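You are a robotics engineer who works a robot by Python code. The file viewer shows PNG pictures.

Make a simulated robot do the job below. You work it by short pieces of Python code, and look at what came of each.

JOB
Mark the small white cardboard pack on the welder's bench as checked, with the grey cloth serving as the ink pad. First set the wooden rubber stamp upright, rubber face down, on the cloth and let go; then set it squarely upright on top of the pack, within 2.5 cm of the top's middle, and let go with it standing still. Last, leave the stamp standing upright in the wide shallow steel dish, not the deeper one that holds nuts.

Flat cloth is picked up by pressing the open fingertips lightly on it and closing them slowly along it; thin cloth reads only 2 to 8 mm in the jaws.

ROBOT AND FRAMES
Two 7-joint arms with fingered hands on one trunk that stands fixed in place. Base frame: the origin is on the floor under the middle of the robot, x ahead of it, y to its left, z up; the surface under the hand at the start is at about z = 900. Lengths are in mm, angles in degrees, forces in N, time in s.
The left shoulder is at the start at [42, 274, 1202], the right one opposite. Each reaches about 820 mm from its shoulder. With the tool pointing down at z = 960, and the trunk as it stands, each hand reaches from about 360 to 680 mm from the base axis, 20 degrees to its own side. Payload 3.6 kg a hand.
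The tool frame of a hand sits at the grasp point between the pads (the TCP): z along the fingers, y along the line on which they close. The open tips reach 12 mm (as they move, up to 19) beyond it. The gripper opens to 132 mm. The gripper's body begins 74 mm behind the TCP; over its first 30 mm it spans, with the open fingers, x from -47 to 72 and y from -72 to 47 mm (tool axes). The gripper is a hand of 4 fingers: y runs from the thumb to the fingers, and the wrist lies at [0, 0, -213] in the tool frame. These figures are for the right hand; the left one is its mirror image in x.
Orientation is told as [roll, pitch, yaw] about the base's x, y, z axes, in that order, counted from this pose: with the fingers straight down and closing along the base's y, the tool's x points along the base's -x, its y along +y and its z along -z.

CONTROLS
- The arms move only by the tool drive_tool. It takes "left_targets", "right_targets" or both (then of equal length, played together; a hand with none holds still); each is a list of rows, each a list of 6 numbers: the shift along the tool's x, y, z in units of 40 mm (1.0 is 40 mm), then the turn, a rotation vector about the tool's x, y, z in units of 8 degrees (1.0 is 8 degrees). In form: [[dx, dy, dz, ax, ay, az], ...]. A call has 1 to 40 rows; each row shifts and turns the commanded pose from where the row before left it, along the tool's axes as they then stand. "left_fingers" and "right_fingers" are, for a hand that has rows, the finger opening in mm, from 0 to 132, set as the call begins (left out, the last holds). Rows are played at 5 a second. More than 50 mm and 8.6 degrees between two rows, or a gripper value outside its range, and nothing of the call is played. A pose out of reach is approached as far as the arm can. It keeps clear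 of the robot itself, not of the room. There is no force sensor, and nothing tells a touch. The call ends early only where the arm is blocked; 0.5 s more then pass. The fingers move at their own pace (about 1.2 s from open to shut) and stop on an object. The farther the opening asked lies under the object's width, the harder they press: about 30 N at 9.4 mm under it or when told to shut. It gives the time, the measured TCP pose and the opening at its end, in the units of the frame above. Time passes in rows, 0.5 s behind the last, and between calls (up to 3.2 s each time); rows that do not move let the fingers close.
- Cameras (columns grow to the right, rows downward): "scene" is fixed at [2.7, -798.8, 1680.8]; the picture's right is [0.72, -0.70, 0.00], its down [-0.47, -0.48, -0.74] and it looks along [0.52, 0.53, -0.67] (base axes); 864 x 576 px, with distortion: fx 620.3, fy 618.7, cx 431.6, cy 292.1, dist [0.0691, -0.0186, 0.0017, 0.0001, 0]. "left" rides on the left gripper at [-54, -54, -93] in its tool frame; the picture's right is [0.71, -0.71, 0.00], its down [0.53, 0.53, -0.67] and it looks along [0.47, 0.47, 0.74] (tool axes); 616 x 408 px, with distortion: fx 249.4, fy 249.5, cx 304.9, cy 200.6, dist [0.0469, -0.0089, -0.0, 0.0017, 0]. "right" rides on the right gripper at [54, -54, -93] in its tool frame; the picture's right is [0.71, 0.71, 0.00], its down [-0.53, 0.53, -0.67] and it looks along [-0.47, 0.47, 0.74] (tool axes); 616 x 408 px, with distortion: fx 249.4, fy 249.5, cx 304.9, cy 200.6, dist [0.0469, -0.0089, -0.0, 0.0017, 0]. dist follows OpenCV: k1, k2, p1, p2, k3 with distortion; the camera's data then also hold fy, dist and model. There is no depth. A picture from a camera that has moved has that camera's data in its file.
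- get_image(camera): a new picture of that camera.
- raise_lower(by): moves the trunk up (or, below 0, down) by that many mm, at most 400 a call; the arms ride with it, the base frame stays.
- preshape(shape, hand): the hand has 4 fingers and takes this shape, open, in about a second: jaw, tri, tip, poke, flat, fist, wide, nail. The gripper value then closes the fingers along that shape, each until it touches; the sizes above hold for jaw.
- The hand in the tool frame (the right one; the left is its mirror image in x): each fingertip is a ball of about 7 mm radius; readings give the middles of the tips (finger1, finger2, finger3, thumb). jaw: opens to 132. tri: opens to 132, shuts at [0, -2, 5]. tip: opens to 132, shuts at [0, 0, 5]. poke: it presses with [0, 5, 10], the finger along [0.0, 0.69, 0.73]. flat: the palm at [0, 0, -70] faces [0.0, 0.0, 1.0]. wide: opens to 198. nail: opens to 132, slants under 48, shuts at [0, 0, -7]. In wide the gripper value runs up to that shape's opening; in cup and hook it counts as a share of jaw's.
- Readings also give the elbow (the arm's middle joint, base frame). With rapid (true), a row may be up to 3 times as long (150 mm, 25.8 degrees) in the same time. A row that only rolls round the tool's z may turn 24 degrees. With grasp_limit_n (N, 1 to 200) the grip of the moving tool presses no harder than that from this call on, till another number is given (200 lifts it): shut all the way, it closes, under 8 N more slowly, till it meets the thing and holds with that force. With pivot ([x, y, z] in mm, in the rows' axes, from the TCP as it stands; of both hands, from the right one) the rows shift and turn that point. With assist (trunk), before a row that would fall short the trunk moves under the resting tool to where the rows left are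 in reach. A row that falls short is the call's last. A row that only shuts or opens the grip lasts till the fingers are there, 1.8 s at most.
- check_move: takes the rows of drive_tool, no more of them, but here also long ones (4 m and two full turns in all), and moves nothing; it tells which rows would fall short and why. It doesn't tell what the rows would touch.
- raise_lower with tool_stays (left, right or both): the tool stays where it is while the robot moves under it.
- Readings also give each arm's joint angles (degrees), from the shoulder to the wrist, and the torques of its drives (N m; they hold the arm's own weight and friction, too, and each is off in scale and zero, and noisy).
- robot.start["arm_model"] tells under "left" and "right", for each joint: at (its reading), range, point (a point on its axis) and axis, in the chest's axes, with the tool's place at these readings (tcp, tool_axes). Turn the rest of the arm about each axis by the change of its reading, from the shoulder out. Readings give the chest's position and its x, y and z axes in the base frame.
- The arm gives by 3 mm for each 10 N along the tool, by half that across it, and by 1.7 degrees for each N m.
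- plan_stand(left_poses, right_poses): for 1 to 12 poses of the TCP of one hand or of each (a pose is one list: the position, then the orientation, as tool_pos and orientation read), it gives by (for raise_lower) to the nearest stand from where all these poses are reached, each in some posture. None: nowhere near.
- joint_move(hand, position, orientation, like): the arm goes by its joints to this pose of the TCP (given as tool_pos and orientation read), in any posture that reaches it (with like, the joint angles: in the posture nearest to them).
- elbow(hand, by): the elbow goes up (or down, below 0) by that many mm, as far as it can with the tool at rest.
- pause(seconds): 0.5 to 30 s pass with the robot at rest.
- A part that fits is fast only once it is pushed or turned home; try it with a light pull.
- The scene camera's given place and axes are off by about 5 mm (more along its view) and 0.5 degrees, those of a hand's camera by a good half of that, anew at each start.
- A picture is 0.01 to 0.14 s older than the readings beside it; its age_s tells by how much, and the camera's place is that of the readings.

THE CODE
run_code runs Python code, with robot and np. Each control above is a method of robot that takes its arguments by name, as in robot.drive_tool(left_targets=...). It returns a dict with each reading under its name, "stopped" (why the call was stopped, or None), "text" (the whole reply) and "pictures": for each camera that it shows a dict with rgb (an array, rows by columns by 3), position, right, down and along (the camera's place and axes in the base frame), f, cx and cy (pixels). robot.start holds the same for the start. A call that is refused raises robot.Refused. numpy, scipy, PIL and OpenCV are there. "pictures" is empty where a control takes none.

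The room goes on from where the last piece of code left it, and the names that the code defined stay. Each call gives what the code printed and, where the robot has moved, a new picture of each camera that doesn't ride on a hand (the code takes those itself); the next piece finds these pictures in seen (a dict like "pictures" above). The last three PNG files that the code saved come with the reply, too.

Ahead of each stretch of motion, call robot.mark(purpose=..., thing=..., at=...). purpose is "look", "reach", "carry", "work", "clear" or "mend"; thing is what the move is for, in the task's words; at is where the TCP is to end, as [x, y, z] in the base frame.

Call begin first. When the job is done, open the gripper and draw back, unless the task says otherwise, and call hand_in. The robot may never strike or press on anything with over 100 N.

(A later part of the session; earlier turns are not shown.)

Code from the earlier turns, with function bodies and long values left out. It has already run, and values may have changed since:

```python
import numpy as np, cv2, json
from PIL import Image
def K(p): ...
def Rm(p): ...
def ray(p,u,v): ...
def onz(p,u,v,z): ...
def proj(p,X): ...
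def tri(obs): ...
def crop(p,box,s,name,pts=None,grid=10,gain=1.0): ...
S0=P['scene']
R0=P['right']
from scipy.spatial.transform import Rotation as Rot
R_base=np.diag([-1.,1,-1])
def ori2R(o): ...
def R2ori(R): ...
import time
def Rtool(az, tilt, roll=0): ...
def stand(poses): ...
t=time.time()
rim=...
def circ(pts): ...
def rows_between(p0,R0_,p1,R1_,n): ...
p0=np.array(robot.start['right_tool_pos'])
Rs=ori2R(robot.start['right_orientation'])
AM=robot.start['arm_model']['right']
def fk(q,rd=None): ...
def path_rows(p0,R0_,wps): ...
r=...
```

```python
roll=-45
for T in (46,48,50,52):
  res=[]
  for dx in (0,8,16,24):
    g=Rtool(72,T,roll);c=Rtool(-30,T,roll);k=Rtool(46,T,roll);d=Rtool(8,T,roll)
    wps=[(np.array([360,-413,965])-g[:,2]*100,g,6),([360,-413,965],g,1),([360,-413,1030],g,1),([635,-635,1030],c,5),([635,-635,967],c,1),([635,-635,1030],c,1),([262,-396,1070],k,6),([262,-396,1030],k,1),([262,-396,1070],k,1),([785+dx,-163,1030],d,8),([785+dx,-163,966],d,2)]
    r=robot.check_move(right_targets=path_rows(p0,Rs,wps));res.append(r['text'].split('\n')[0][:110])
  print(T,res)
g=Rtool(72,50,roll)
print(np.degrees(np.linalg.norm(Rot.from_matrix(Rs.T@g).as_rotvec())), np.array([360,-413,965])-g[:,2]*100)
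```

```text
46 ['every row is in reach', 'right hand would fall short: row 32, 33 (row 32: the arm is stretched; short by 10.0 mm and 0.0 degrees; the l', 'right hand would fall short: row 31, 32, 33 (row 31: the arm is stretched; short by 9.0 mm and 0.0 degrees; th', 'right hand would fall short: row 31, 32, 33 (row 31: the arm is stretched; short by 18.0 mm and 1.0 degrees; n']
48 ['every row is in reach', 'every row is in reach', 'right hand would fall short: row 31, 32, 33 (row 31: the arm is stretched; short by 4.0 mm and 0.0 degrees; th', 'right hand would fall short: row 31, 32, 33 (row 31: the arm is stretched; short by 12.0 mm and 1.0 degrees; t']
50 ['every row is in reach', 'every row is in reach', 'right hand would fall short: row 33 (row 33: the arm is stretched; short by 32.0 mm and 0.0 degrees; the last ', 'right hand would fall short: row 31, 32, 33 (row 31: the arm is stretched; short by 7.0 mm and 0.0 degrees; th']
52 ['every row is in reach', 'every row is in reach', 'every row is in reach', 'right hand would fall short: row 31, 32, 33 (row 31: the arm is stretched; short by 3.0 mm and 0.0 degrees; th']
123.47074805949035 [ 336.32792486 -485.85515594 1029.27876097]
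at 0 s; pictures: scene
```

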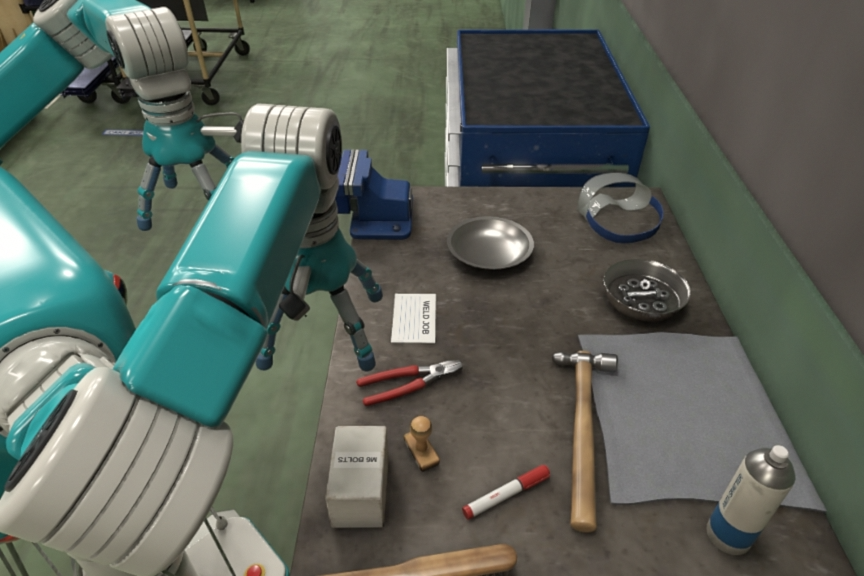

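```python
from scipy.interpolate import CubicSpline
from scipy.spatial.transform import Slerp
T=52;ROLL=-45
cmd={'p':p0.copy(),'R':Rs.copy()}
LOG=[];PICS={'R0':R0,'S0':S0};last=robot.start
def ease(n,a=0.25):
    t=(np.arange(n)+.5)/n
    v=np.minimum(1,np.minimum(t/a,(1-t)/a)); v=np.sin(v*np.pi/2)
    return np.cumsum(v)/v.sum()
def poses2rows(poses):
    p=cmd['p'].copy();R=cmd['R'].copy();rows=[]
    for p1,R1 in poses:
        rows.append([float(x) for x in list(R.T@(p1-p)/40)+list(np.degrees(Rot.from_matrix(R.T@R1).as_rotvec())/8)]);p=p1;R=R1
    return rows
def line(p1,R1=None,n=None,v=30.,w=7.,a=0.25):
    R1=cmd['R'] if R1 is None else R1;p1=np.array(p1,float)
    rv=Rot.from_matrix(cmd['R'].T@R1).as_rotvec()
    if n is None: n=int(np.ceil(max(np.linalg.norm(p1-cmd['p'])/v,np.degrees(np.linalg.norm(rv))/w,1)*1.2))
    return [(cmd['p']+(p1-cmd['p'])*s,cmd['R']@Rot.from_rotvec(rv*s).as_matrix()) for s in ease(n,a)]
def report(r):
    e=np.array(r['right_tool_pos'])-cmd['p'];Rr=ori2R(r['right_orientation'])
    print('t',r['t'],'stopped',r['stopped'],'tcp',r['right_tool_pos'],'err',e.round(1),'rot err',np.degrees(Rot.from_matrix(Rr@cmd['R'].T).as_rotvec()).round(2),'open',r['right_opening'])
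    print(' q',r['right_joint angles'],'tau',r['right_joint torques'],'elbow',r['right_elbow'],'chest',r['chest position'])
    print(' tips',r['right_fingertips'])
def go(poses,fingers=None,check=True,**kw):
    global last
    rows=poses2rows(poses);A=np.array(rows)
    print('rows',len(rows),'max step',(np.linalg.norm(A[:,:3],axis=1).max()*40).round(1),(np.linalg.norm(A[:,3:],axis=1).max()*8).round(1))
    if check:
        c=robot.check_move(right_targets=rows)
        if not c['text'].startswith('every row'): print(c['text']);raise RuntimeError('not in reach')
    if fingers is not None: kw['right_fingers']=float(fingers)
    r=robot.drive_tool(right_targets=rows,**kw)
    cmd['p'],cmd['R']=poses[-1][0].copy(),poses[-1][1].copy()
    last=r;LOG.append(r);report(r);return r
def snap(name,cam='right',file=None,s=2):
    p=robot.get_image(camera=cam)['pictures'][cam];p['tcp']=np.array(last['right_tool_pos']);p['Rt']=ori2R(last['right_orientation']);PICS[name]=p
    if file: Image.fromarray(p['rgb']).resize((p['rgb'].shape[1]*s,p['rgb'].shape[0]*s),Image.BICUBIC).save(file)
    return p
G=Rtool(72,T,ROLL)
pre=np.array([360,-413,965.])-G[:,2]*115
robot.mark(purpose='reach',thing='wooden rubber stamp',at=[359,-417,968])
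r=go(line(pre,G,n=19),fingers=96)
print(r['text'])
R1=snap('R1',file='r.png')
```

```text
rows 19 max step 14.5 8.0
t 4.8 stopped None tcp [330.8, -499.0, 1037.8] err [-1.2  0.2  2. ] rot err [-0.03  0.24 -0.24] open 95.8
 q [-7.8, 68.1, 32.2, 93.1, -59.8, 98.7, -23.0] tau [3.32, 13.23, 5.41, 1.61, 0.54, -0.23, -0.09] elbow [19.3, -581.1, 1071.5] chest [4.7, 0.3, 1173.1]
 tips [[54.9, -0.6, 6.0], [-0.2, 54.2, 5.7], [-54.8, -0.3, 5.9], [0.7, -55.2, 5.6]]
t: 4.8
left_tool_pos: [285.8, -48.5, 1200.4]
left_orientation: [0.1, 0.1, 0.1]
left_opening: 132.0
left_shape: jaw
left_fingertips: [[-73.0, -0.1, 5.1], [-0.1, 72.8, 5.7], [73.2, -0.1, 5.0], [-0.4, -72.4, 5.8]]
left_joint angles: [120.1, 23.9, -63.3, 92.6, -59.7, 98.0, 10.0]
left_joint torques: [12.07, 4.99, 5.0, -3.01, -0.02, 0.0, 0.05]
left_elbow: [308.5, 237.9, 1360.4]
right_tool_pos: [330.8, -499.0, 1037.8]
right_orientation: [-41.9, -34.0, 130.0]
right_opening: 95.8
right_shape: jaw
right_fingertips: [[54.9, -0.6, 6.0], [-0.2, 54.2, 5.7], [-54.8, -0.3, 5.9], [0.7, -55.2, 5.6]]
right_joint angles: [-7.8, 68.1, 32.2, 93.1, -59.8, 98.7, -23.0]
right_joint torques: [3.32, 13.23, 5.41, 1.61, 0.54, -0.23, -0.09]
right_elbow: [19.3, -581.1, 1071.5]
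right joints allow a turn about the tool's z of: [220.0, -150.0]
trunk travel left (down, up): [-450.0, 226.0]
chest position: [4.7, 0.3, 1173.1]
chest axes: [[0.9998, 0.0003, -0.0215], [-0.0003, 1.0, 0.0001], [0.0215, -0.0001, 0.9998]]
at 5 s; pictures: scene, r.png
```

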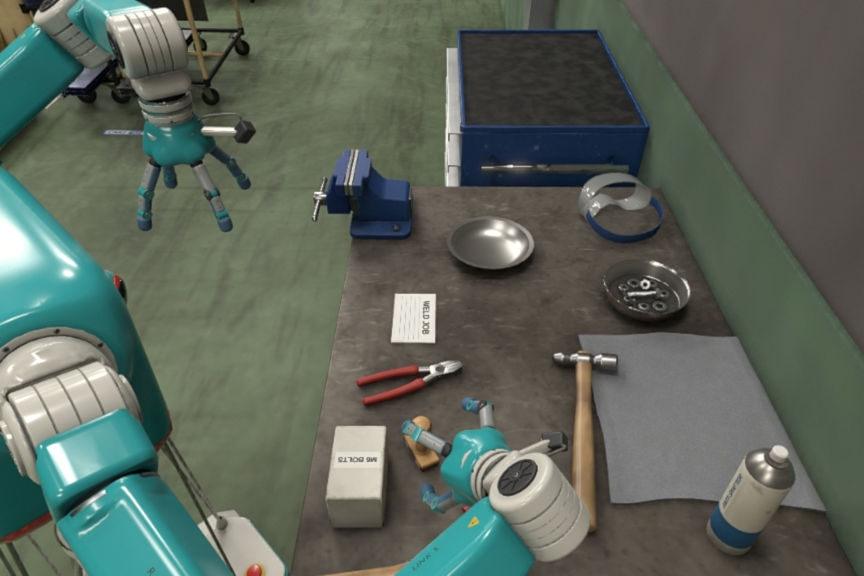

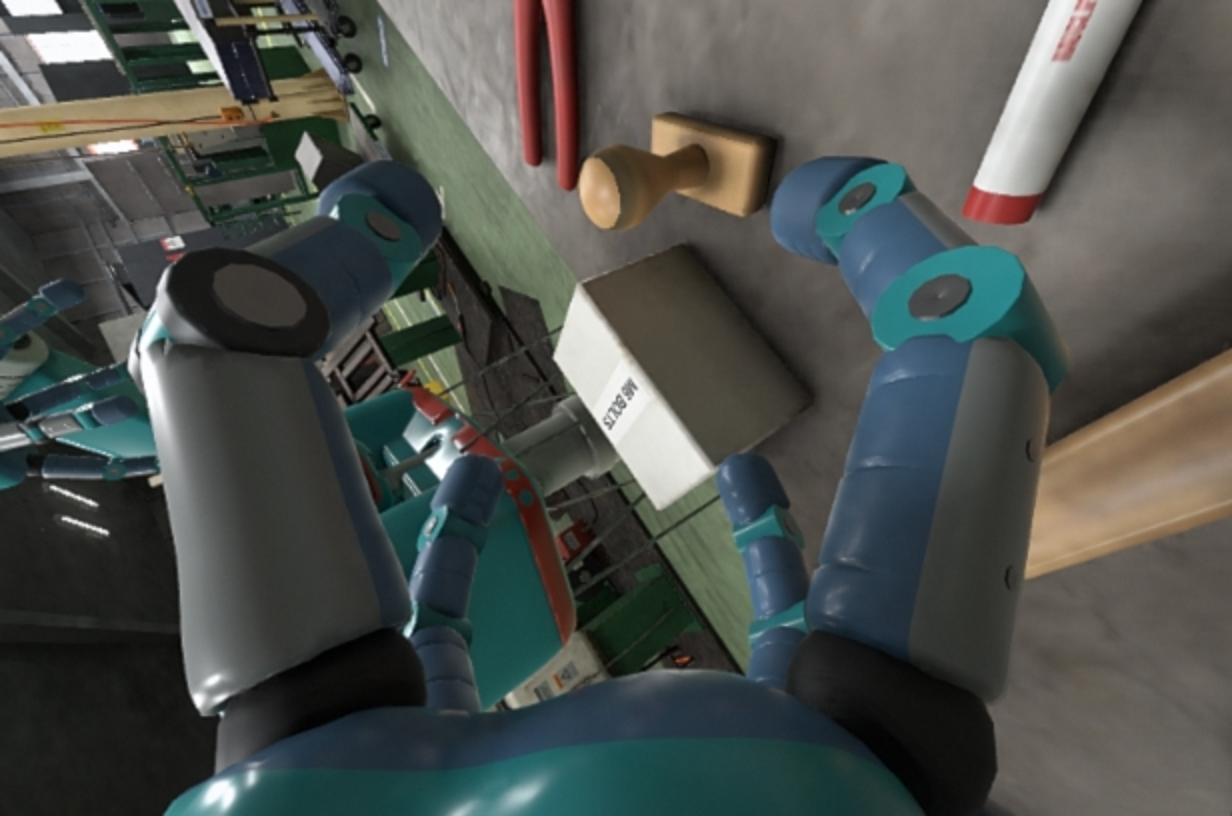

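```python
crop(R1,(280,45,400,125),10,'a.png',grid=5,gain=1.2)
crop(R1,(268,112,418,262),8,'b.png',grid=5,gain=1.4)
S1=seen['scene'];PICS['S1']=S1
print({k:v for k,v in R1.items() if k!='rgb'})
```

```text
{'position': array([ 382.6, -591. , 1093.4]), 'right': array([-0.1961, -0.5873, -0.7853]), 'down': array([-0.8696, -0.266 ,  0.416 ]), 'along': array([-0.4532,  0.7645, -0.4584]), 'f': 249.4, 'cx': 304.9, 'cy': 200.6, 'fy': 249.5, 'dist': array([ 0.0469, -0.0089, -0.    ,  0.0017,  0.    ]), 'model': 'radial', 'age_s': 0.045, 'tcp': array([ 330.8, -499. , 1037.8]), 'Rt': array([[ 0.53289508, -0.81022297,  0.24405239],
       [-0.63507963, -0.19235707,  0.74811271],
       [-0.5591929 , -0.55365828, -0.61706224]])}
at 5 s; pictures: a.png, b.png
```

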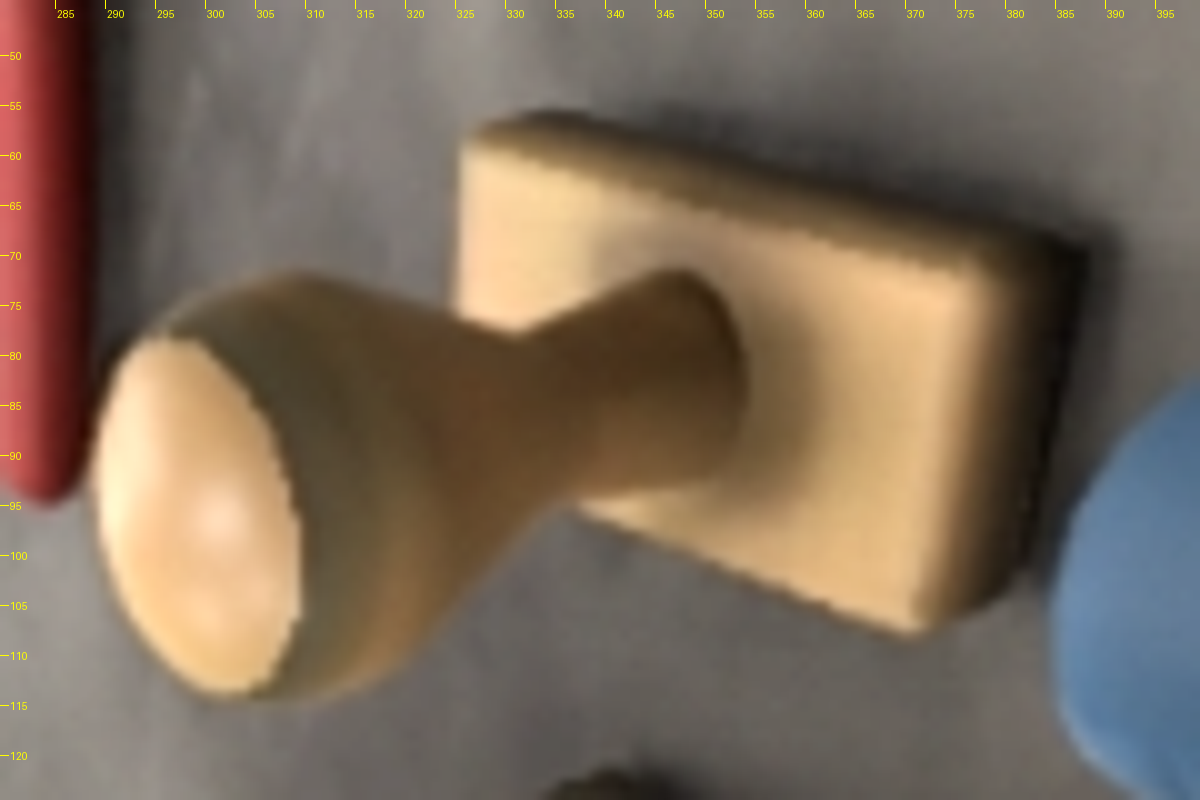

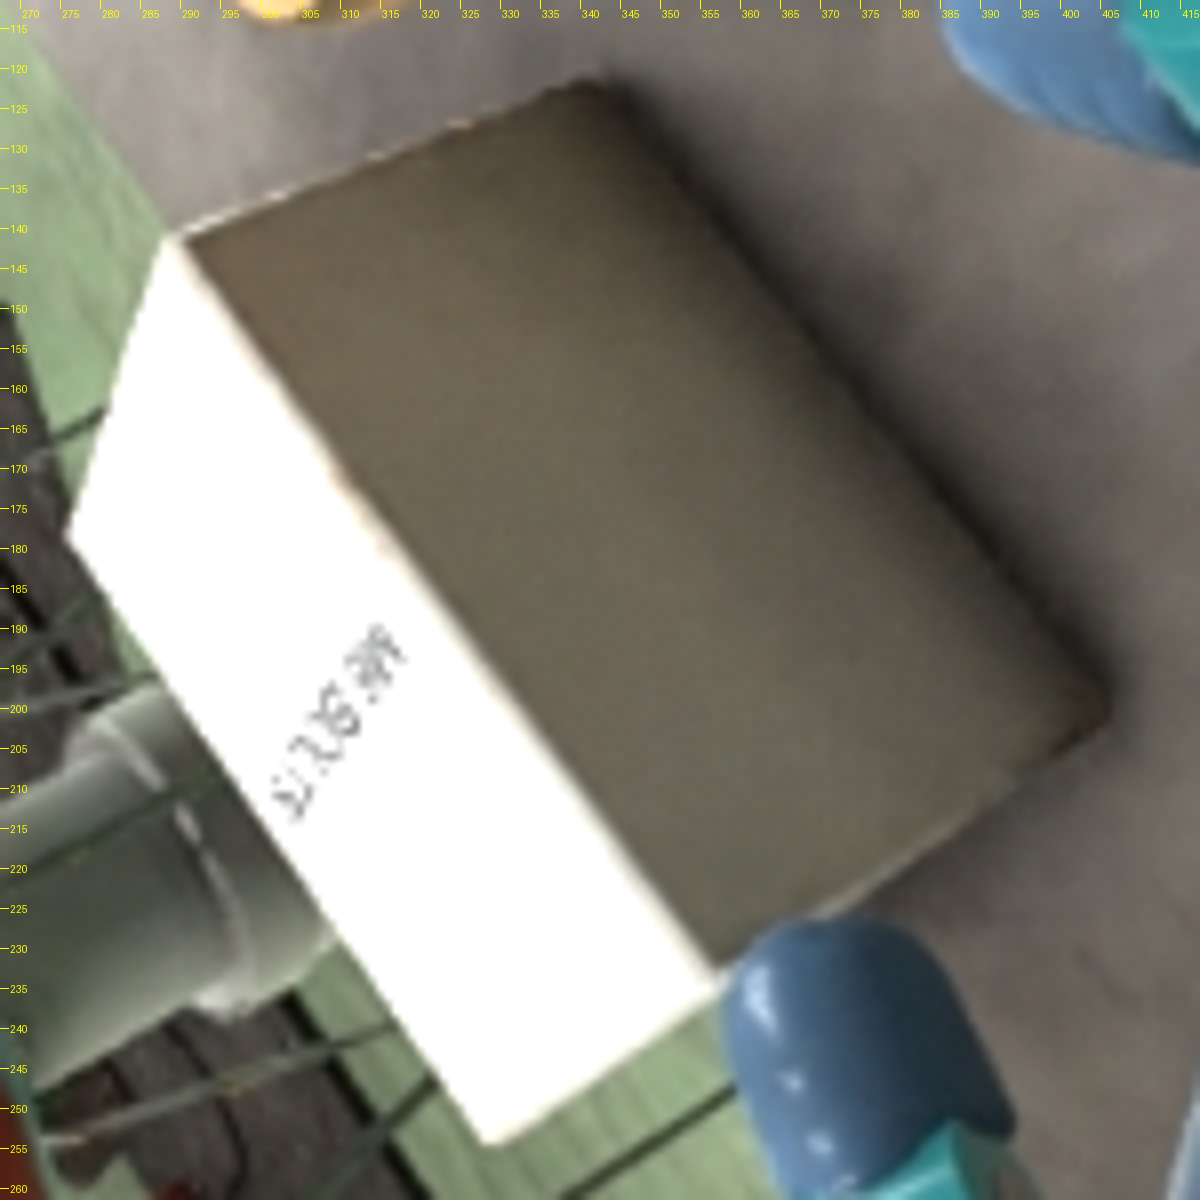

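```python
from scipy.optimize import least_squares
def corr(p,c):
    # c: 3 shift (camera axes, mm), 3 turn (camera axes, deg)
    R=Rm(p).T;U,_,Vt=np.linalg.svd(R);R=U@Vt
    q=dict(p);q['position']=np.array(p['position'])+R@c[:3]
    R2=R@Rot.from_rotvec(np.radians(c[3:])).as_matrix()
    q['right'],q['down'],q['along']=R2[:,0],R2[:,1],R2[:,2];return q
def boxpt(cx,cy,yaw,a,b,z):
    c,s=np.cos(np.radians(yaw)),np.sin(np.radians(yaw));return np.array([cx+a*c-b*s,cy+a*s+b*c,z])
par={'zt':900,'px':262,'py':-396,'pyaw':46,'pL':115,'pW':70,'pH':65,'sx':360,'sy':-413,'syaw':71,'sL':62,'sW':27,'sH':14,'kH':62,
     'cx':540,'cy':-210,'cyaw':46,'cL':105,'cW':74,'lL':25,'lW':60}
def pk(f,l,t): return lambda v:boxpt(v['px'],v['py'],v['pyaw'],f*v['pL']/2,l*v['pW']/2,v['zt']+t*v['pH'])
def lb(f,l): return lambda v:boxpt(v['px'],v['py'],v['pyaw'],f*v['lL']/2,l*v['lW']/2,v['zt']+v['pH'])
def st(f,l): return lambda v:boxpt(v['sx'],v['sy'],v['syaw'],f*v['sL']/2,l*v['sW']/2,v['zt']+v['sH'])
def cd(f,l): return lambda v:boxpt(v['cx'],v['cy'],v['cyaw'],f*v['cL']/2,l*v['cW']/2,v['zt']+0.5)
kn=lambda v:np.array([v['sx'],v['sy'],v['zt']+v['kH']])
OBS=[('S0',pk(1,1,1),334.8,425.6,.5),('S0',pk(1,-1,1),385.5,425.5,.5),('S0',pk(-1,1,1),325,498.5,.7),('S0',pk(-1,-1,1),380.3,498.3,.7),('S0',pk(-1,1,0),331,527,.6),('S0',pk(-1,-1,0),382.3,526.7,.6),
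('R0',pk(1,1,1),315.8,96.3,.5),('R0',pk(1,-1,1),261.5,97.7,.5),
('R1',pk(1,-1,1),288.3,140.5,.6),('R1',pk(1,1,1),275.8,178.8,.6),('R1',pk(-1,1,1),328.7,255,.6),('R1',pk(-1,-1,1),357.3,234.5,.8),('R1',pk(1,-1,0),342,120.5,1),('R1',pk(-1,-1,0),407.5,199,1),
('S0',lb(1,1),335,451.3,.5),('S0',lb(1,-1),379.7,451.3,.5),('S0',lb(-1,1),333.3,467.3,.5),('S0',lb(-1,-1),378.7,467.3,.5),
('R0',lb(1,1),312,59,.5),('R0',lb(1,-1),260.5,60,.5),('R0',lb(-1,1),312,33.3,.5),('R0',lb(-1,-1),257.3,34.5,.5),
('S0',st(1,1),403.5,435,.8),('S0',st(-1,-1),438.6,459,.8),('S0',st(-1,1),421.3,466.5,.8),
('R0',st(1,1),253.5,101.5,.8),('R0',st(-1,-1),212.3,71.3,.8),('R0',st(-1,1),228,60.7,.8),('R0',st(1,-1),239.5,110,.8),
('R1',st(1,-1),326,58,1),('R1',st(-1,-1),378.5,71,1),('R1',st(-1,1),372,108.3,1),
('S0',kn,420.7,426,.7),('R0',kn,225.8,98.5,.7),('R1',kn,307.5,93.3,1),
('S0',cd(1,1),394.3,292.8,.4),('S0',cd(1,-1),435.6,293.2,.4),('S0',cd(-1,-1),434.7,342.5,.4),('S0',cd(-1,1),390.2,342,.4),
('R0',cd(1,1),287.6,235.4,.4),('R0',cd(1,-1),255.8,235.4,.4),('R0',cd(-1,-1),247.6,195.8,.4),('R0',cd(-1,1),284.3,195.4,.4)]
PRI={}
def solve(show=True):
    global V,CS,CH,CP,COV
    keys=list(par);hp=sorted({o[0] for o in OBS if o[0][0]=='R'})
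    def unpack(x):
        v=dict(zip(keys,x));n=len(keys);return v,x[n:n+6],x[n+6:n+12],{k:x[n+12+6*i:n+18+6*i] for i,k in enumerate(hp)}
    def res(x):
        v,cs,ch,cp=unpack(x);cams={k:(corr(PICS[k],cs) if k[0]=='S' else corr(PICS[k],ch+cp[k])) for k in {o[0] for o in OBS}}
        r=[]
        for k,f,u,w,s in OBS:
            if u is None: r+=list(np.atleast_1d(f(v,cams[k]))/s)
            else: r+=list((proj(cams[k],f(v))[0]-[u,w])/s)
        r+=list(cs/[4,4,7,.4,.4,.4])+list(ch/[2,2,3,.25,.25,.25])
        for k in hp: r+=list(cp[k]/[.5,.5,.5,.1,.1,.1])
        for k,(m,s) in PRI.items(): r.append((v[k]-m)/s)
        return np.array(r)
    s=least_squares(res,np.r_[[par[k] for k in keys],np.zeros(12+6*len(hp))],loss='soft_l1',f_scale=2.)
    V,CS,CH,CP=unpack(s.x);COV=np.linalg.pinv(s.jac.T@s.jac);sd=np.sqrt(np.diag(COV))
    if show:
        print({k:(round(float(V[k]),1),round(float(sd[i]),1)) for i,k in enumerate(keys)});print('scene',CS.round(2),'hand',CH.round(2),'rms',np.sqrt(np.mean(s.fun**2)).round(2))
        for k,f,u,w,sg in OBS:
            if u is not None:
                e=proj(cam(k),f(V))[0]-[u,w]
                if np.abs(e).max()>1.8*sg: print('  big',k,u,w,e.round(1))
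def cam(k): return corr(PICS[k],CS) if k[0]=='S' else corr(PICS[k],CH+CP.get(k,0))
solve()
```

```text
{'zt': (899.0, 3.6), 'px': (264.7, 1.1), 'py': (-397.8, 1.6), 'pyaw': (46.0, 0.3), 'pL': (108.7, 1.0), 'pW': (69.5, 0.7), 'pH': (72.1, 1.1), 'sx': (365.5, 0.8), 'sy': (-413.5, 1.7), 'syaw': (72.4, 0.6), 'sL': (60.6, 0.9), 'sW': (28.0, 0.7), 'sH': (15.5, 1.2), 'kH': (62.7, 1.3), 'cx': (553.9, 2.0), 'cy': (-195.1, 3.1), 'cyaw': (45.1, 0.3), 'cL': (129.4, 1.4), 'cW': (78.0, 0.8), 'lL': (24.4, 0.4), 'lW': (59.7, 0.6)}
scene [ 3.93 -2.22 -0.19  0.28  0.11 -0.28] hand [ 0.72 -0.48  0.41  0.09 -0.    0.09] rms 0.45
at 5 s; pictures: none, as the robot has not moved
```

```python
sil=[(289,91),(290,85),(293,80),(298,75.7),(303,73),(309,71.5),(315,73),(322,75.3),(331,77.8),(338,74.6),(346,71.5),
     (289.5,97),(291.5,103.5),(295,109.5),(300,113.5),(306,114.6),(313,113.8),(319,111.2),(324,105.5),(330,99),(335,95),(343,93.6),(350,92.6)]
c1=cam('R1');zs=np.arange(910,982,2.)
prof=[]
for z in zs:
    d=[np.linalg.norm(onz(c1,u,v,z)[:2]-[V['sx'],V['sy']]) for u,v in sil]
    prof.append((z,round(min(d[:11]),1),round(min(d[11:]),1)))
for p_ in prof: print(*p_)
```

```text
910.0 10.2 10.3
912.0 9.2 9.5
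914.0 8.6 9.1
916.0 8.4 9.0
918.0 8.8 9.5
920.0 9.5 8.8
922.0 8.5 8.2
924.0 7.9 8.0
926.0 7.7 8.4
928.0 8.2 9.0
930.0 7.9 7.8
932.0 7.0 7.2
934.0 6.8 7.2
936.0 7.2 7.9
938.0 8.3 9.1
940.0 9.8 9.0
942.0 10.4 9.4
944.0 10.4 10.4
946.0 10.9 11.7
948.0 11.9 12.4
950.0 13.2 12.7
952.0 13.4 13.5
954.0 14.1 14.6
956.0 15.1 15.6
958.0 15.4 16.1
960.0 15.3 16.0
962.0 15.1 15.9
964.0 14.8 16.0
966.0 14.2 15.1
968.0 13.6 14.7
970.0 12.6 13.6
972.0 10.6 10.6
974.0 8.1 7.5
976.0 6.2 4.4
978.0 5.5 1.7
980.0 6.4 2.4
at 5 s; pictures: none, as the robot has not moved
```

```python
G=Rtool(72.4,T,ROLL)
knob=np.array([V['sx'],V['sy'],962.])
tg=knob-G[:,2]*4.2
robot.mark(purpose='reach',thing='wooden rubber stamp',at=[float(x) for x in tg.round()])
r=go(line(tg-G[:,2]*28,G,n=6),fingers=64)
R2=snap('R2',file='r.png')
c2=corr(R2,CH)
pts=proj(c2,[kn(V)]+[st(f,l)(V) for f in(1,-1) for l in (1,-1)]+[pk(f,l,t)(V) for f in(1,-1) for l in (1,-1) for t in (0,1)])
print(pts.round(1))
crop(R2,(250,70,450,230),6,'a.png',pts=pts,gain=1.1)
```

```text
rows 6 max step 17.2 0.1
t 6.5 stopped None tcp [357.2, -437.7, 983.3] err [-0.7 -0.1  1.5] rot err [-0.05  0.12 -0.1 ] open 63.6
 q [-5.1, 62.4, 21.8, 101.1, -66.2, 88.9, -20.6] tau [5.23, 12.05, 4.98, 1.49, 0.45, -0.42, -0.06] elbow [30.7, -564.8, 1037.7] chest [4.6, 0.3, 1173.1]
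 tips [[38.2, 0.7, 4.6], [-0.5, 39.0, 5.1], [-37.9, -0.2, 5.5], [-0.2, -38.6, 6.1]]
[[304.5 154.3]
 [328.6 133.8]
 [331.1  96.2]
 [393.7 168.7]
 [405.8 126.2]
 [323.  203. ]
 [266.5 234.2]
 [349.9 168.1]
 [279.6 203.3]
 [386.3 291.6]
 [332.3 340.9]
 [438.  280.2]
 [373.4 345.7]]
at 6 s; pictures: scene, r.png, a.png
```

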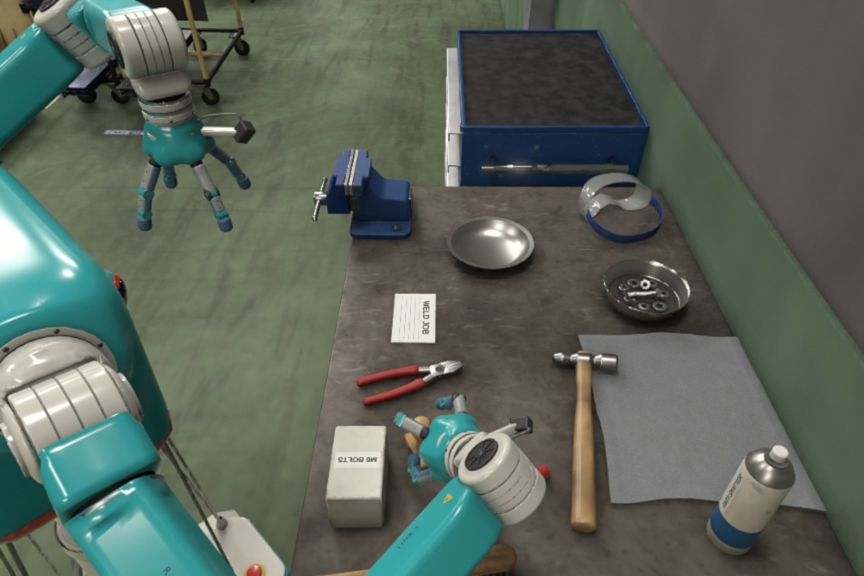

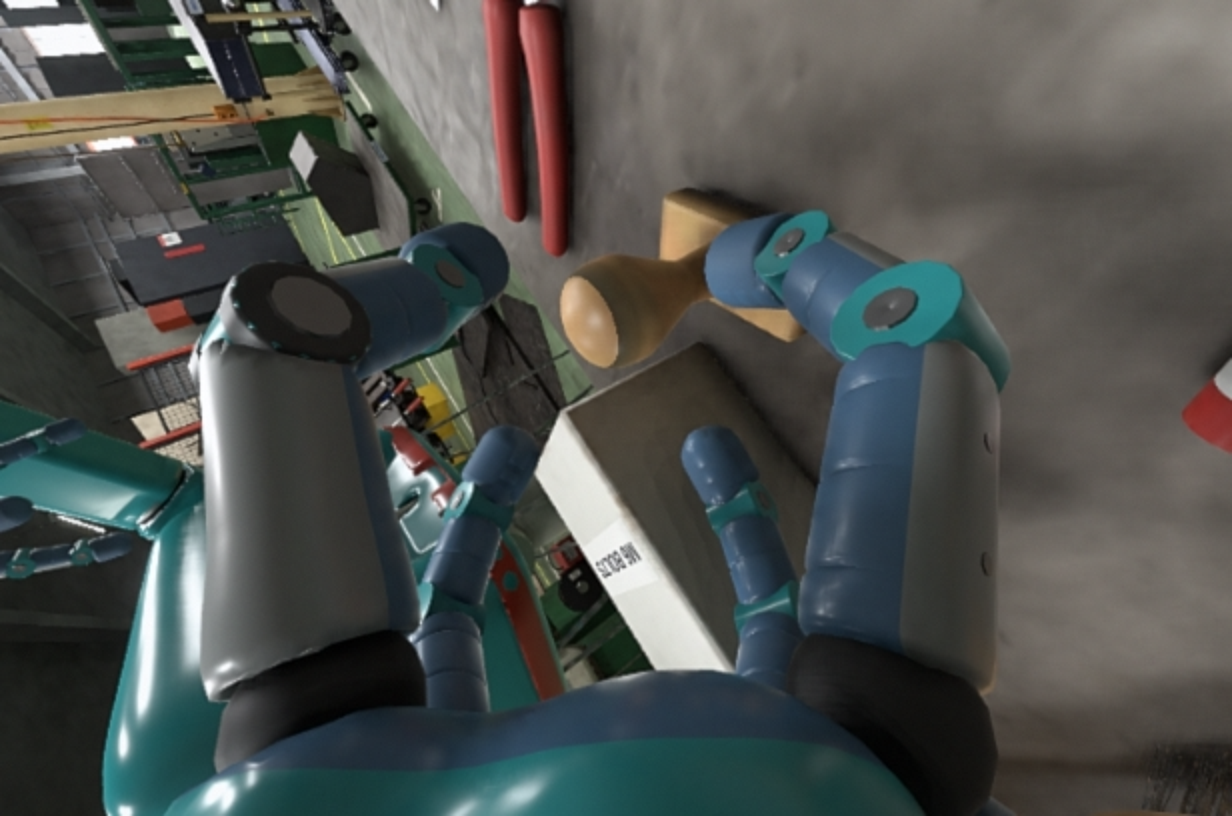

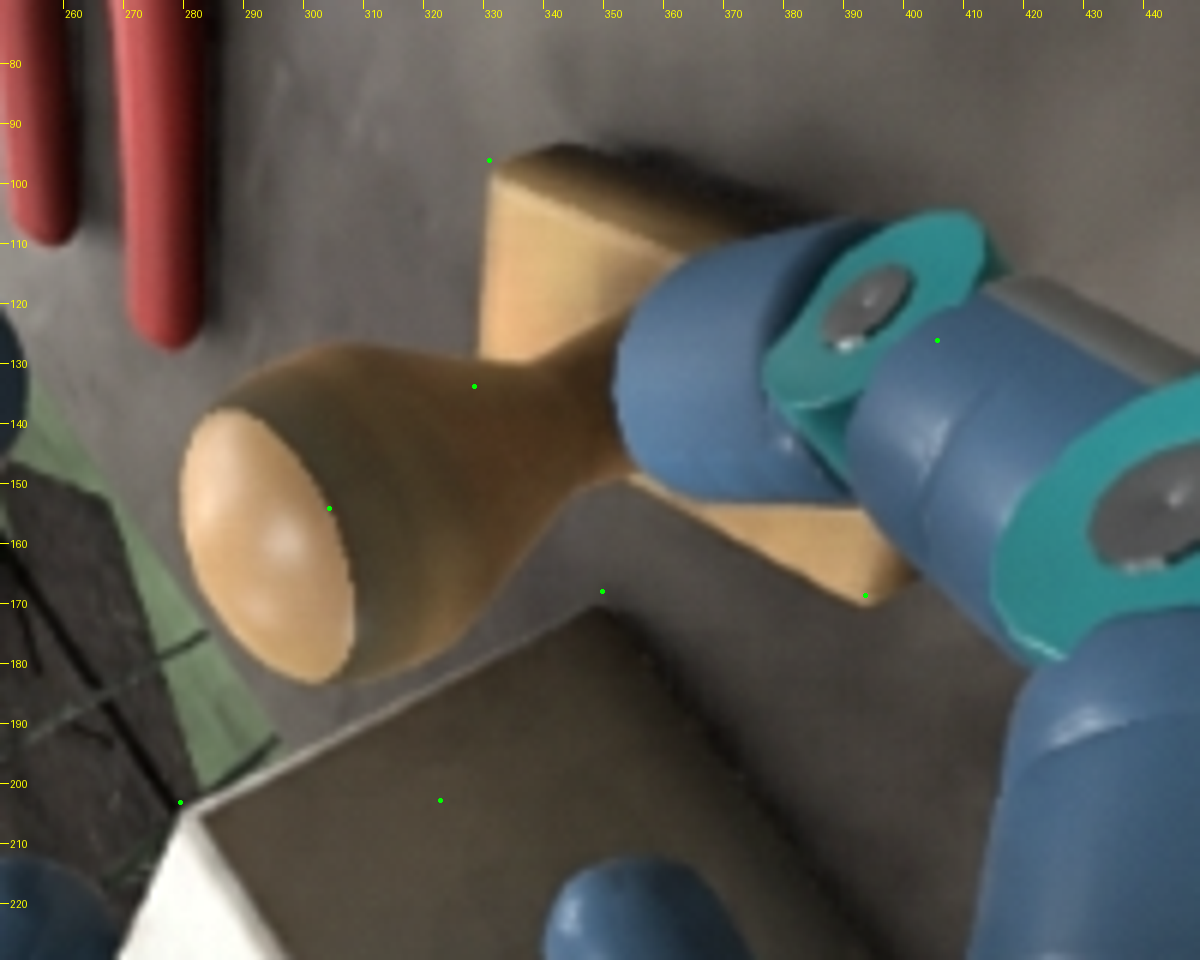

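```python
OBS+=[('R2',kn,305,155.1,1),('R2',st(1,-1),331.3,97,1.2),('R2',st(-1,1),395,170.8,1.2),('R2',pk(1,-1,1),279.8,204.5,.7),('R2',pk(1,-1,0),349.5,169.3,1.2),('R2',pk(1,1,1),267,236,1.)]
solve()
sil2=[(279.5,151),(281,143),(286,135.5),(296,129.7),(308,126.7),(322,128.3),(337,129.5),
      (281,163),(285.5,172),(293,180),(302,183.4),(313,182),(324,177),(334,166),(346,150.5)]
for nm,sl,k in (('R1',sil,11),('R2',sil2,7)):
    c=cam(nm);out=[]
    for z in np.arange(934,980,3.):
        d=[np.linalg.norm(onz(c,u,v,z)[:2]-[V['sx'],V['sy']]) for u,v in sl];out.append((int(z),round(float(min(d[:k])),1),round(float(min(d[k:])),1)))
    print(nm,out)
```

```text
{'zt': (900.5, 3.1), 'px': (265.0, 1.0), 'py': (-398.4, 1.5), 'pyaw': (46.0, 0.3), 'pL': (108.2, 0.8), 'pW': (69.2, 0.7), 'pH': (71.6, 0.9), 'sx': (365.5, 0.8), 'sy': (-414.0, 1.6), 'syaw': (72.4, 0.6), 'sL': (60.5, 0.8), 'sW': (28.0, 0.7), 'sH': (15.3, 1.0), 'kH': (62.1, 1.1), 'cx': (553.0, 1.9), 'cy': (-196.7, 2.6), 'cyaw': (45.1, 0.3), 'cL': (128.9, 1.3), 'cW': (77.6, 0.8), 'lL': (24.3, 0.4), 'lW': (59.5, 0.6)}
scene [ 4.08 -2.07  2.2   0.28  0.11 -0.3 ] hand [ 0.16 -0.52  0.61  0.1  -0.02  0.09] rms 0.44
R1 [(934, 6.8, 7.1), (937, 7.1, 7.7), (940, 8.8, 9.0), (943, 10.3, 9.3), (946, 10.4, 10.8), (949, 11.7, 12.4), (952, 13.1, 12.9), (955, 13.9, 14.5), (958, 15.1, 15.7), (961, 15.3, 15.9), (964, 15.1, 15.9), (967, 14.1, 15.1), (970, 13.0, 14.2), (973, 10.6, 10.6), (976, 7.0, 6.0), (979, 5.4, 1.7)]
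R2 [(934, 7.0, 7.0), (937, 7.7, 8.1), (940, 9.7, 10.4), (943, 11.2, 13.2), (946, 10.9, 12.6), (949, 12.0, 12.8), (952, 14.1, 14.2), (955, 14.4, 16.2), (958, 15.3, 15.9), (961, 15.3, 16.8), (964, 15.2, 15.9), (967, 14.9, 15.9), (970, 13.9, 14.2), (973, 10.6, 11.5), (976, 7.6, 5.4), (979, 8.7, 1.6)]
at 6 s; pictures: none, as the robot has not moved
```

```python
knob=np.array([365.4,-414,962.])
tg=knob-G[:,2]*4.2
r=go(line(tg+[0.6,0.1,-1.2],G,n=4))
print('off',(np.array(r['right_tool_pos'])-tg).round(1))
R3=snap('R3',file='a.png')
if np.linalg.norm(np.array(r['right_tool_pos'])-tg)<2.5:
    r=go([(cmd['p'],cmd['R'])],fingers=0,grasp_limit_n=10,check=False)
    R4=snap('R4',file='b.png')
```

```text
rows 4 max step 8.4 0.0
t 7.8 stopped None tcp [366.0, -417.8, 965.1] err [ 1.  -0.7  1.7] rot err [ 0.15  0.18 -0.35] open 63.8
 q [-3.8, 60.5, 17.9, 102.7, -68.9, 85.9, -19.9] tau [4.43, 10.85, 5.58, 2.11, 0.42, -0.4, -0.06] elbow [35.0, -557.9, 1028.1] chest [4.7, 0.3, 1173.1]
 tips [[38.2, 0.7, 4.6], [-0.5, 39.0, 5.1], [-37.9, -0.2, 5.5], [-0.2, -38.6, 6.1]]
off [ 1.6 -0.6  0.5]
rows 1 max step 0.0 0.0
t 9.7 stopped None tcp [365.7, -418.0, 965.3] err [ 0.7 -0.9  1.9] rot err [-0.02 -0.07 -0.41] open 28.6
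 q [-3.9, 60.5, 17.9, 102.7, -68.9, 85.9, -19.8] tau [4.7, 11.34, 4.99, 1.7, 0.41, -0.31, -0.11] elbow [35.0, -557.9, 1028.1] chest [4.7, 0.3, 1173.1]
 tips [[20.9, -0.1, 5.9], [0.1, 23.5, 6.1], [-23.3, -0.2, 6.2], [-0.3, -20.7, 5.2]]
at 10 s; pictures: scene, a.png, b.png
```

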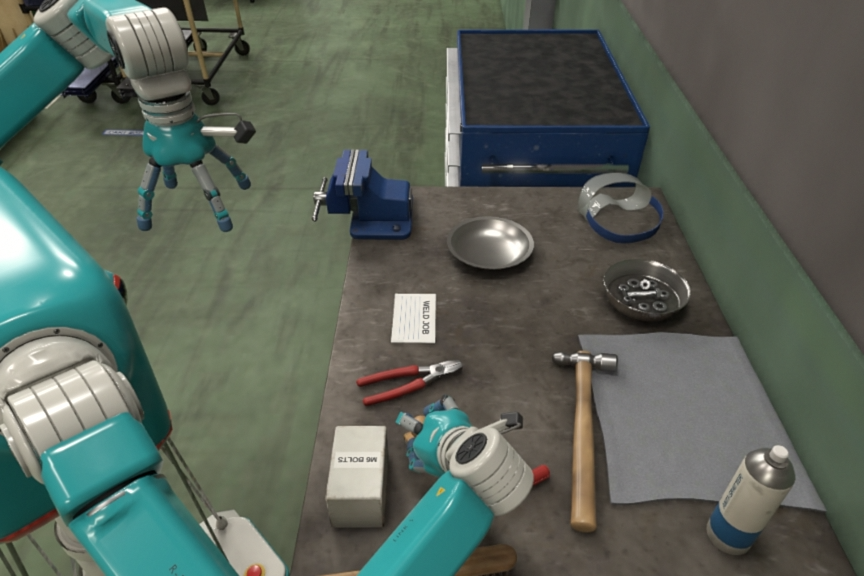

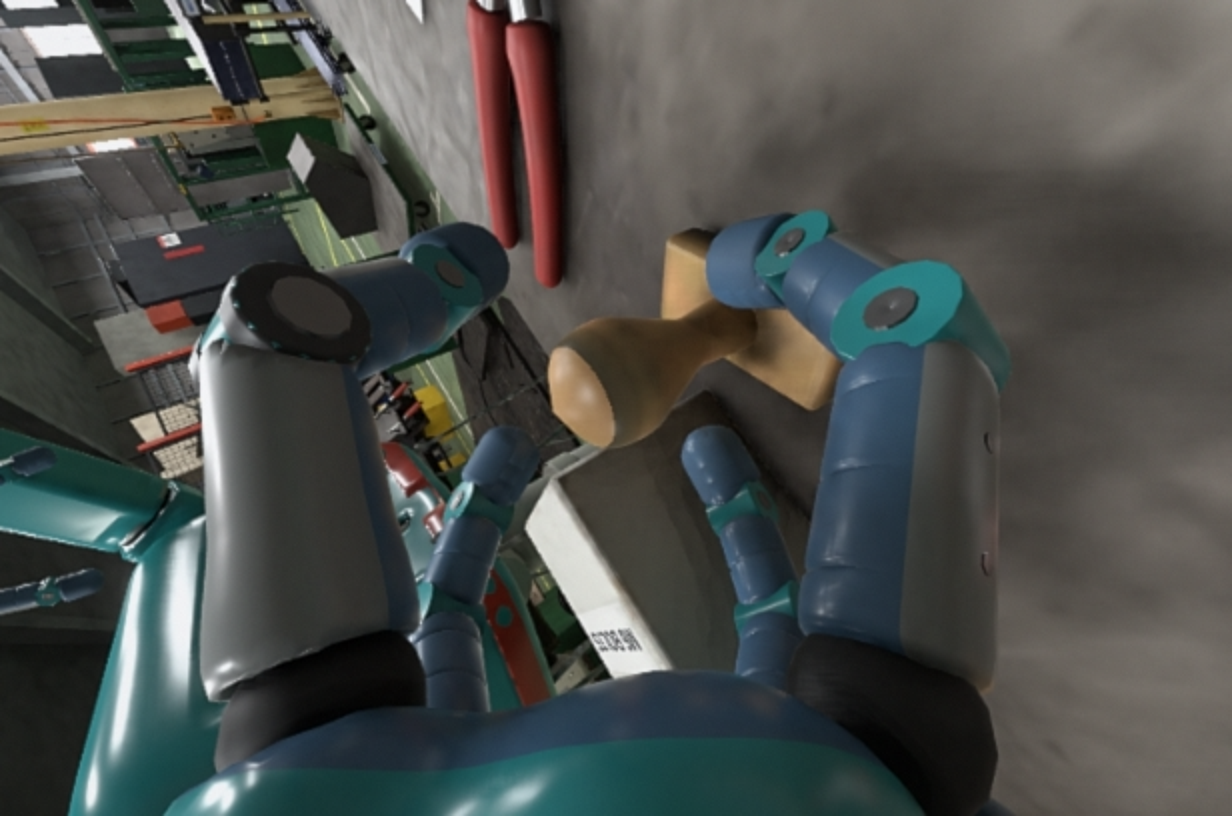

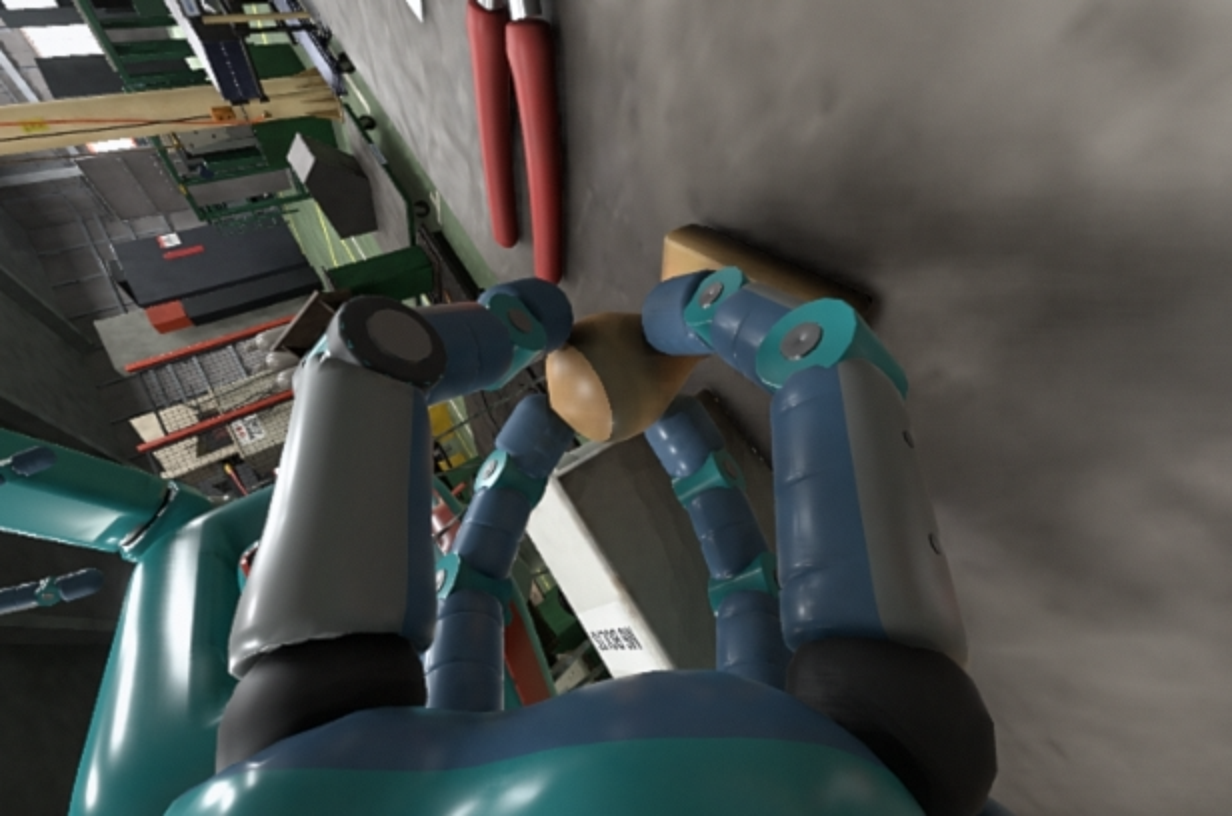

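```python
cs=cam('S0')
for k,uv in {'cloth1':(578,334.5),'cloth2':(737,336),'cloth3':(826,511),'cloth4':(610,502.5),'can':(733,533),'hammer':(585,357),'hend':(583,525)}.items():
    print(k,onz(cs,*uv,V['zt']).round())
for z in (915,920,925,930): print(z,circ([onz(cs,u,v,z) for u,v in rim]))
print('can top',[onz(cs,779,452,z).round() for z in (1050,1075,1100)])
q=dict(S0);g_=cv2.GaussianBlur(S0['rgb'].astype(np.float32),(0,0),1.2);q['rgb']=np.clip((g_-122)*6+128,0,255)
spots=[[635,-635,902],[650,-630,902],[620,-640,902]]
crop(q,(550,320,850,530),4,'a.png',pts=proj(cs,spots),grid=20)
crop(R4,(310,95,460,195),8,'b.png',grid=5,gain=1.8)
```

```text
cloth1 [ 731. -429.  901.]
cloth2 [ 927. -620.  901.]
cloth3 [ 696. -849.  901.]
cloth4 [ 498. -648.  901.]
can [ 577. -781.  901.]
hammer [ 695. -469.  901.]
hend [ 444. -642.  901.]
915 (array([ 808.2, -151.4]), np.float64(89.8), np.float64(0.88))
920 (array([ 803. , -155.6]), np.float64(89.2), np.float64(0.87))
925 (array([ 797.7, -159.8]), np.float64(88.6), np.float64(0.86))
930 (array([ 792.5, -164.1]), np.float64(88.0), np.float64(0.86))
can top [array([ 602., -775., 1050.]), array([ 579., -776., 1075.]), array([ 555., -777., 1100.])]
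at 10 s; pictures: a.png, b.png
```

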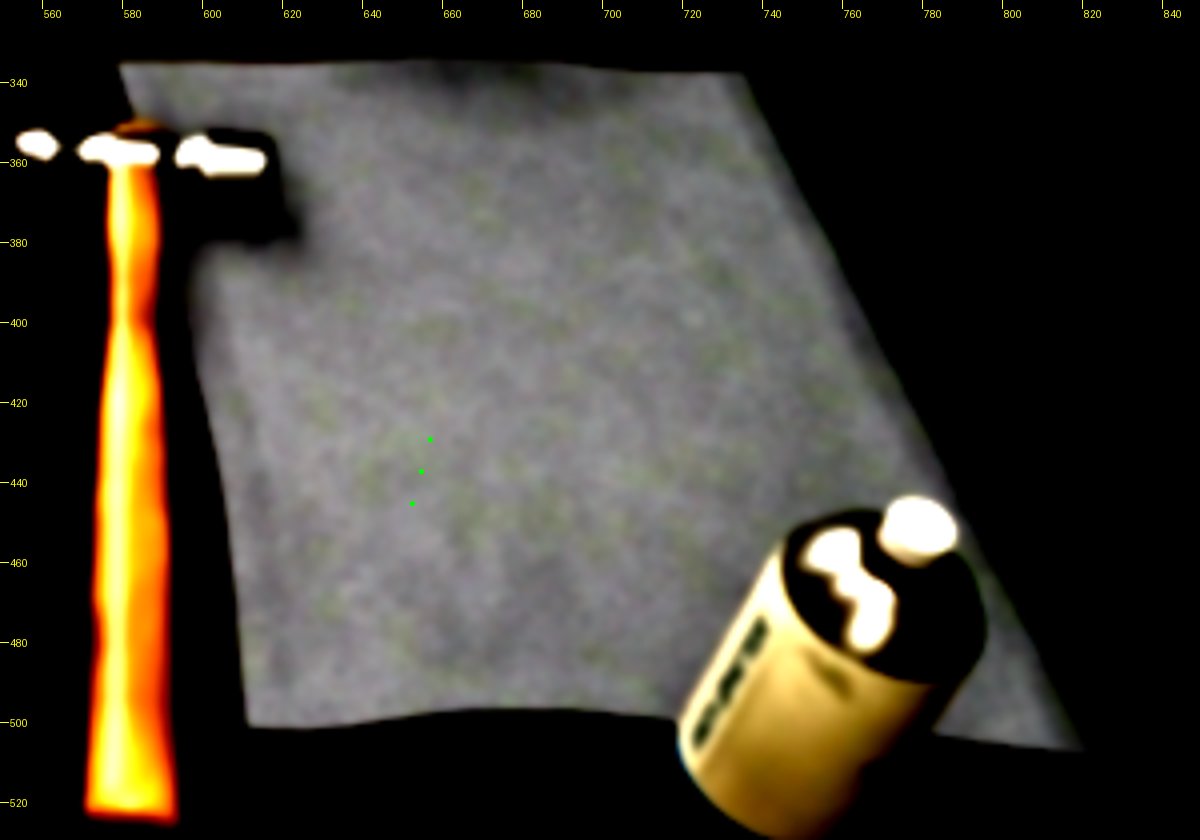

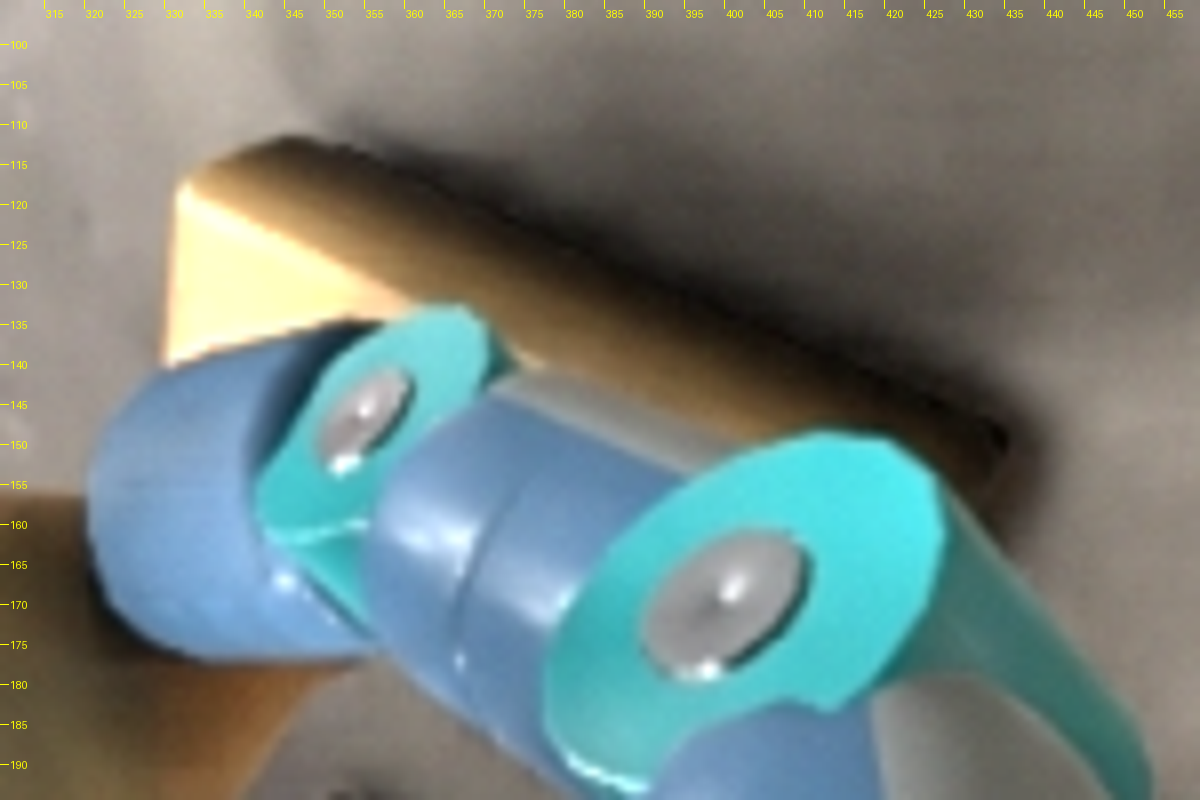

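```python
def smooth(x): x=np.clip(x,0,1);return x*x*(3-2*x)
def arc(p1,daz,zmax,n,lead=2,tail=2,up=6,down=6,via=None,a=0.25):
    pa=cmd['p'].copy();Ra=cmd['R'].copy();p1=np.array(p1,float)
    s=np.r_[np.zeros(lead),ease(n,a),np.ones(tail)];N=len(s);out=[]
    for i in range(N):
        xy=pa[:2]+(p1[:2]-pa[:2])*s[i]
        if via is not None: xy=xy+np.array(via)*4*s[i]*(1-s[i])
        z=pa[2]+(zmax-pa[2])*smooth((i+1)/up)+(p1[2]-zmax)*smooth((i+1-(N-down))/down)
        out.append((np.r_[xy,z],Rot.from_euler('z',daz*s[i],degrees=True).as_matrix()@Ra))
    return out
GRIP0={'cmd':cmd['p'].copy(),'meas':np.array(last['right_tool_pos']),'R':ori2R(last['right_orientation'])}
AZ=72.4
C=Rtool(-25,T,ROLL)
tc=np.array([662,-628,0])-C[:,2]*4.2; tc[2]=965.2
robot.mark(purpose='carry',thing='wooden rubber stamp onto the grey cloth',at=[float(tc[0].round()),float(tc[1].round()),967.])
r=go(arc(tc+[0,0,16],-25-AZ,1030,15,lead=2,tail=1,up=6,down=6));AZ=-25
R5=snap('R5',file='r.png')
crop(R5,(310,95,460,195),8,'b.png',grid=5,gain=1.5)
```

```text
rows 18 max step 30.5 7.9
t 13.6 stopped None tcp [660.0, -626.5, 984.0] err [1.  0.1 2.8] rot err [ 0.05 -0.01  0.15] open 0.3
 q [42.1, 55.8, -13.8, 61.2, -144.1, 53.4, 70.4] tau [12.95, 10.4, 4.47, 2.89, -0.33, -0.58, -0.06] elbow [224.2, -509.2, 1074.0] chest [5.0, 0.3, 1173.3]
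 tips [[7.0, 0.6, 6.4], [-0.2, 5.1, 6.3], [-7.0, -0.7, 5.6], [-0.8, -4.9, 6.2]]
at 14 s; pictures: scene, r.png, b.png
```

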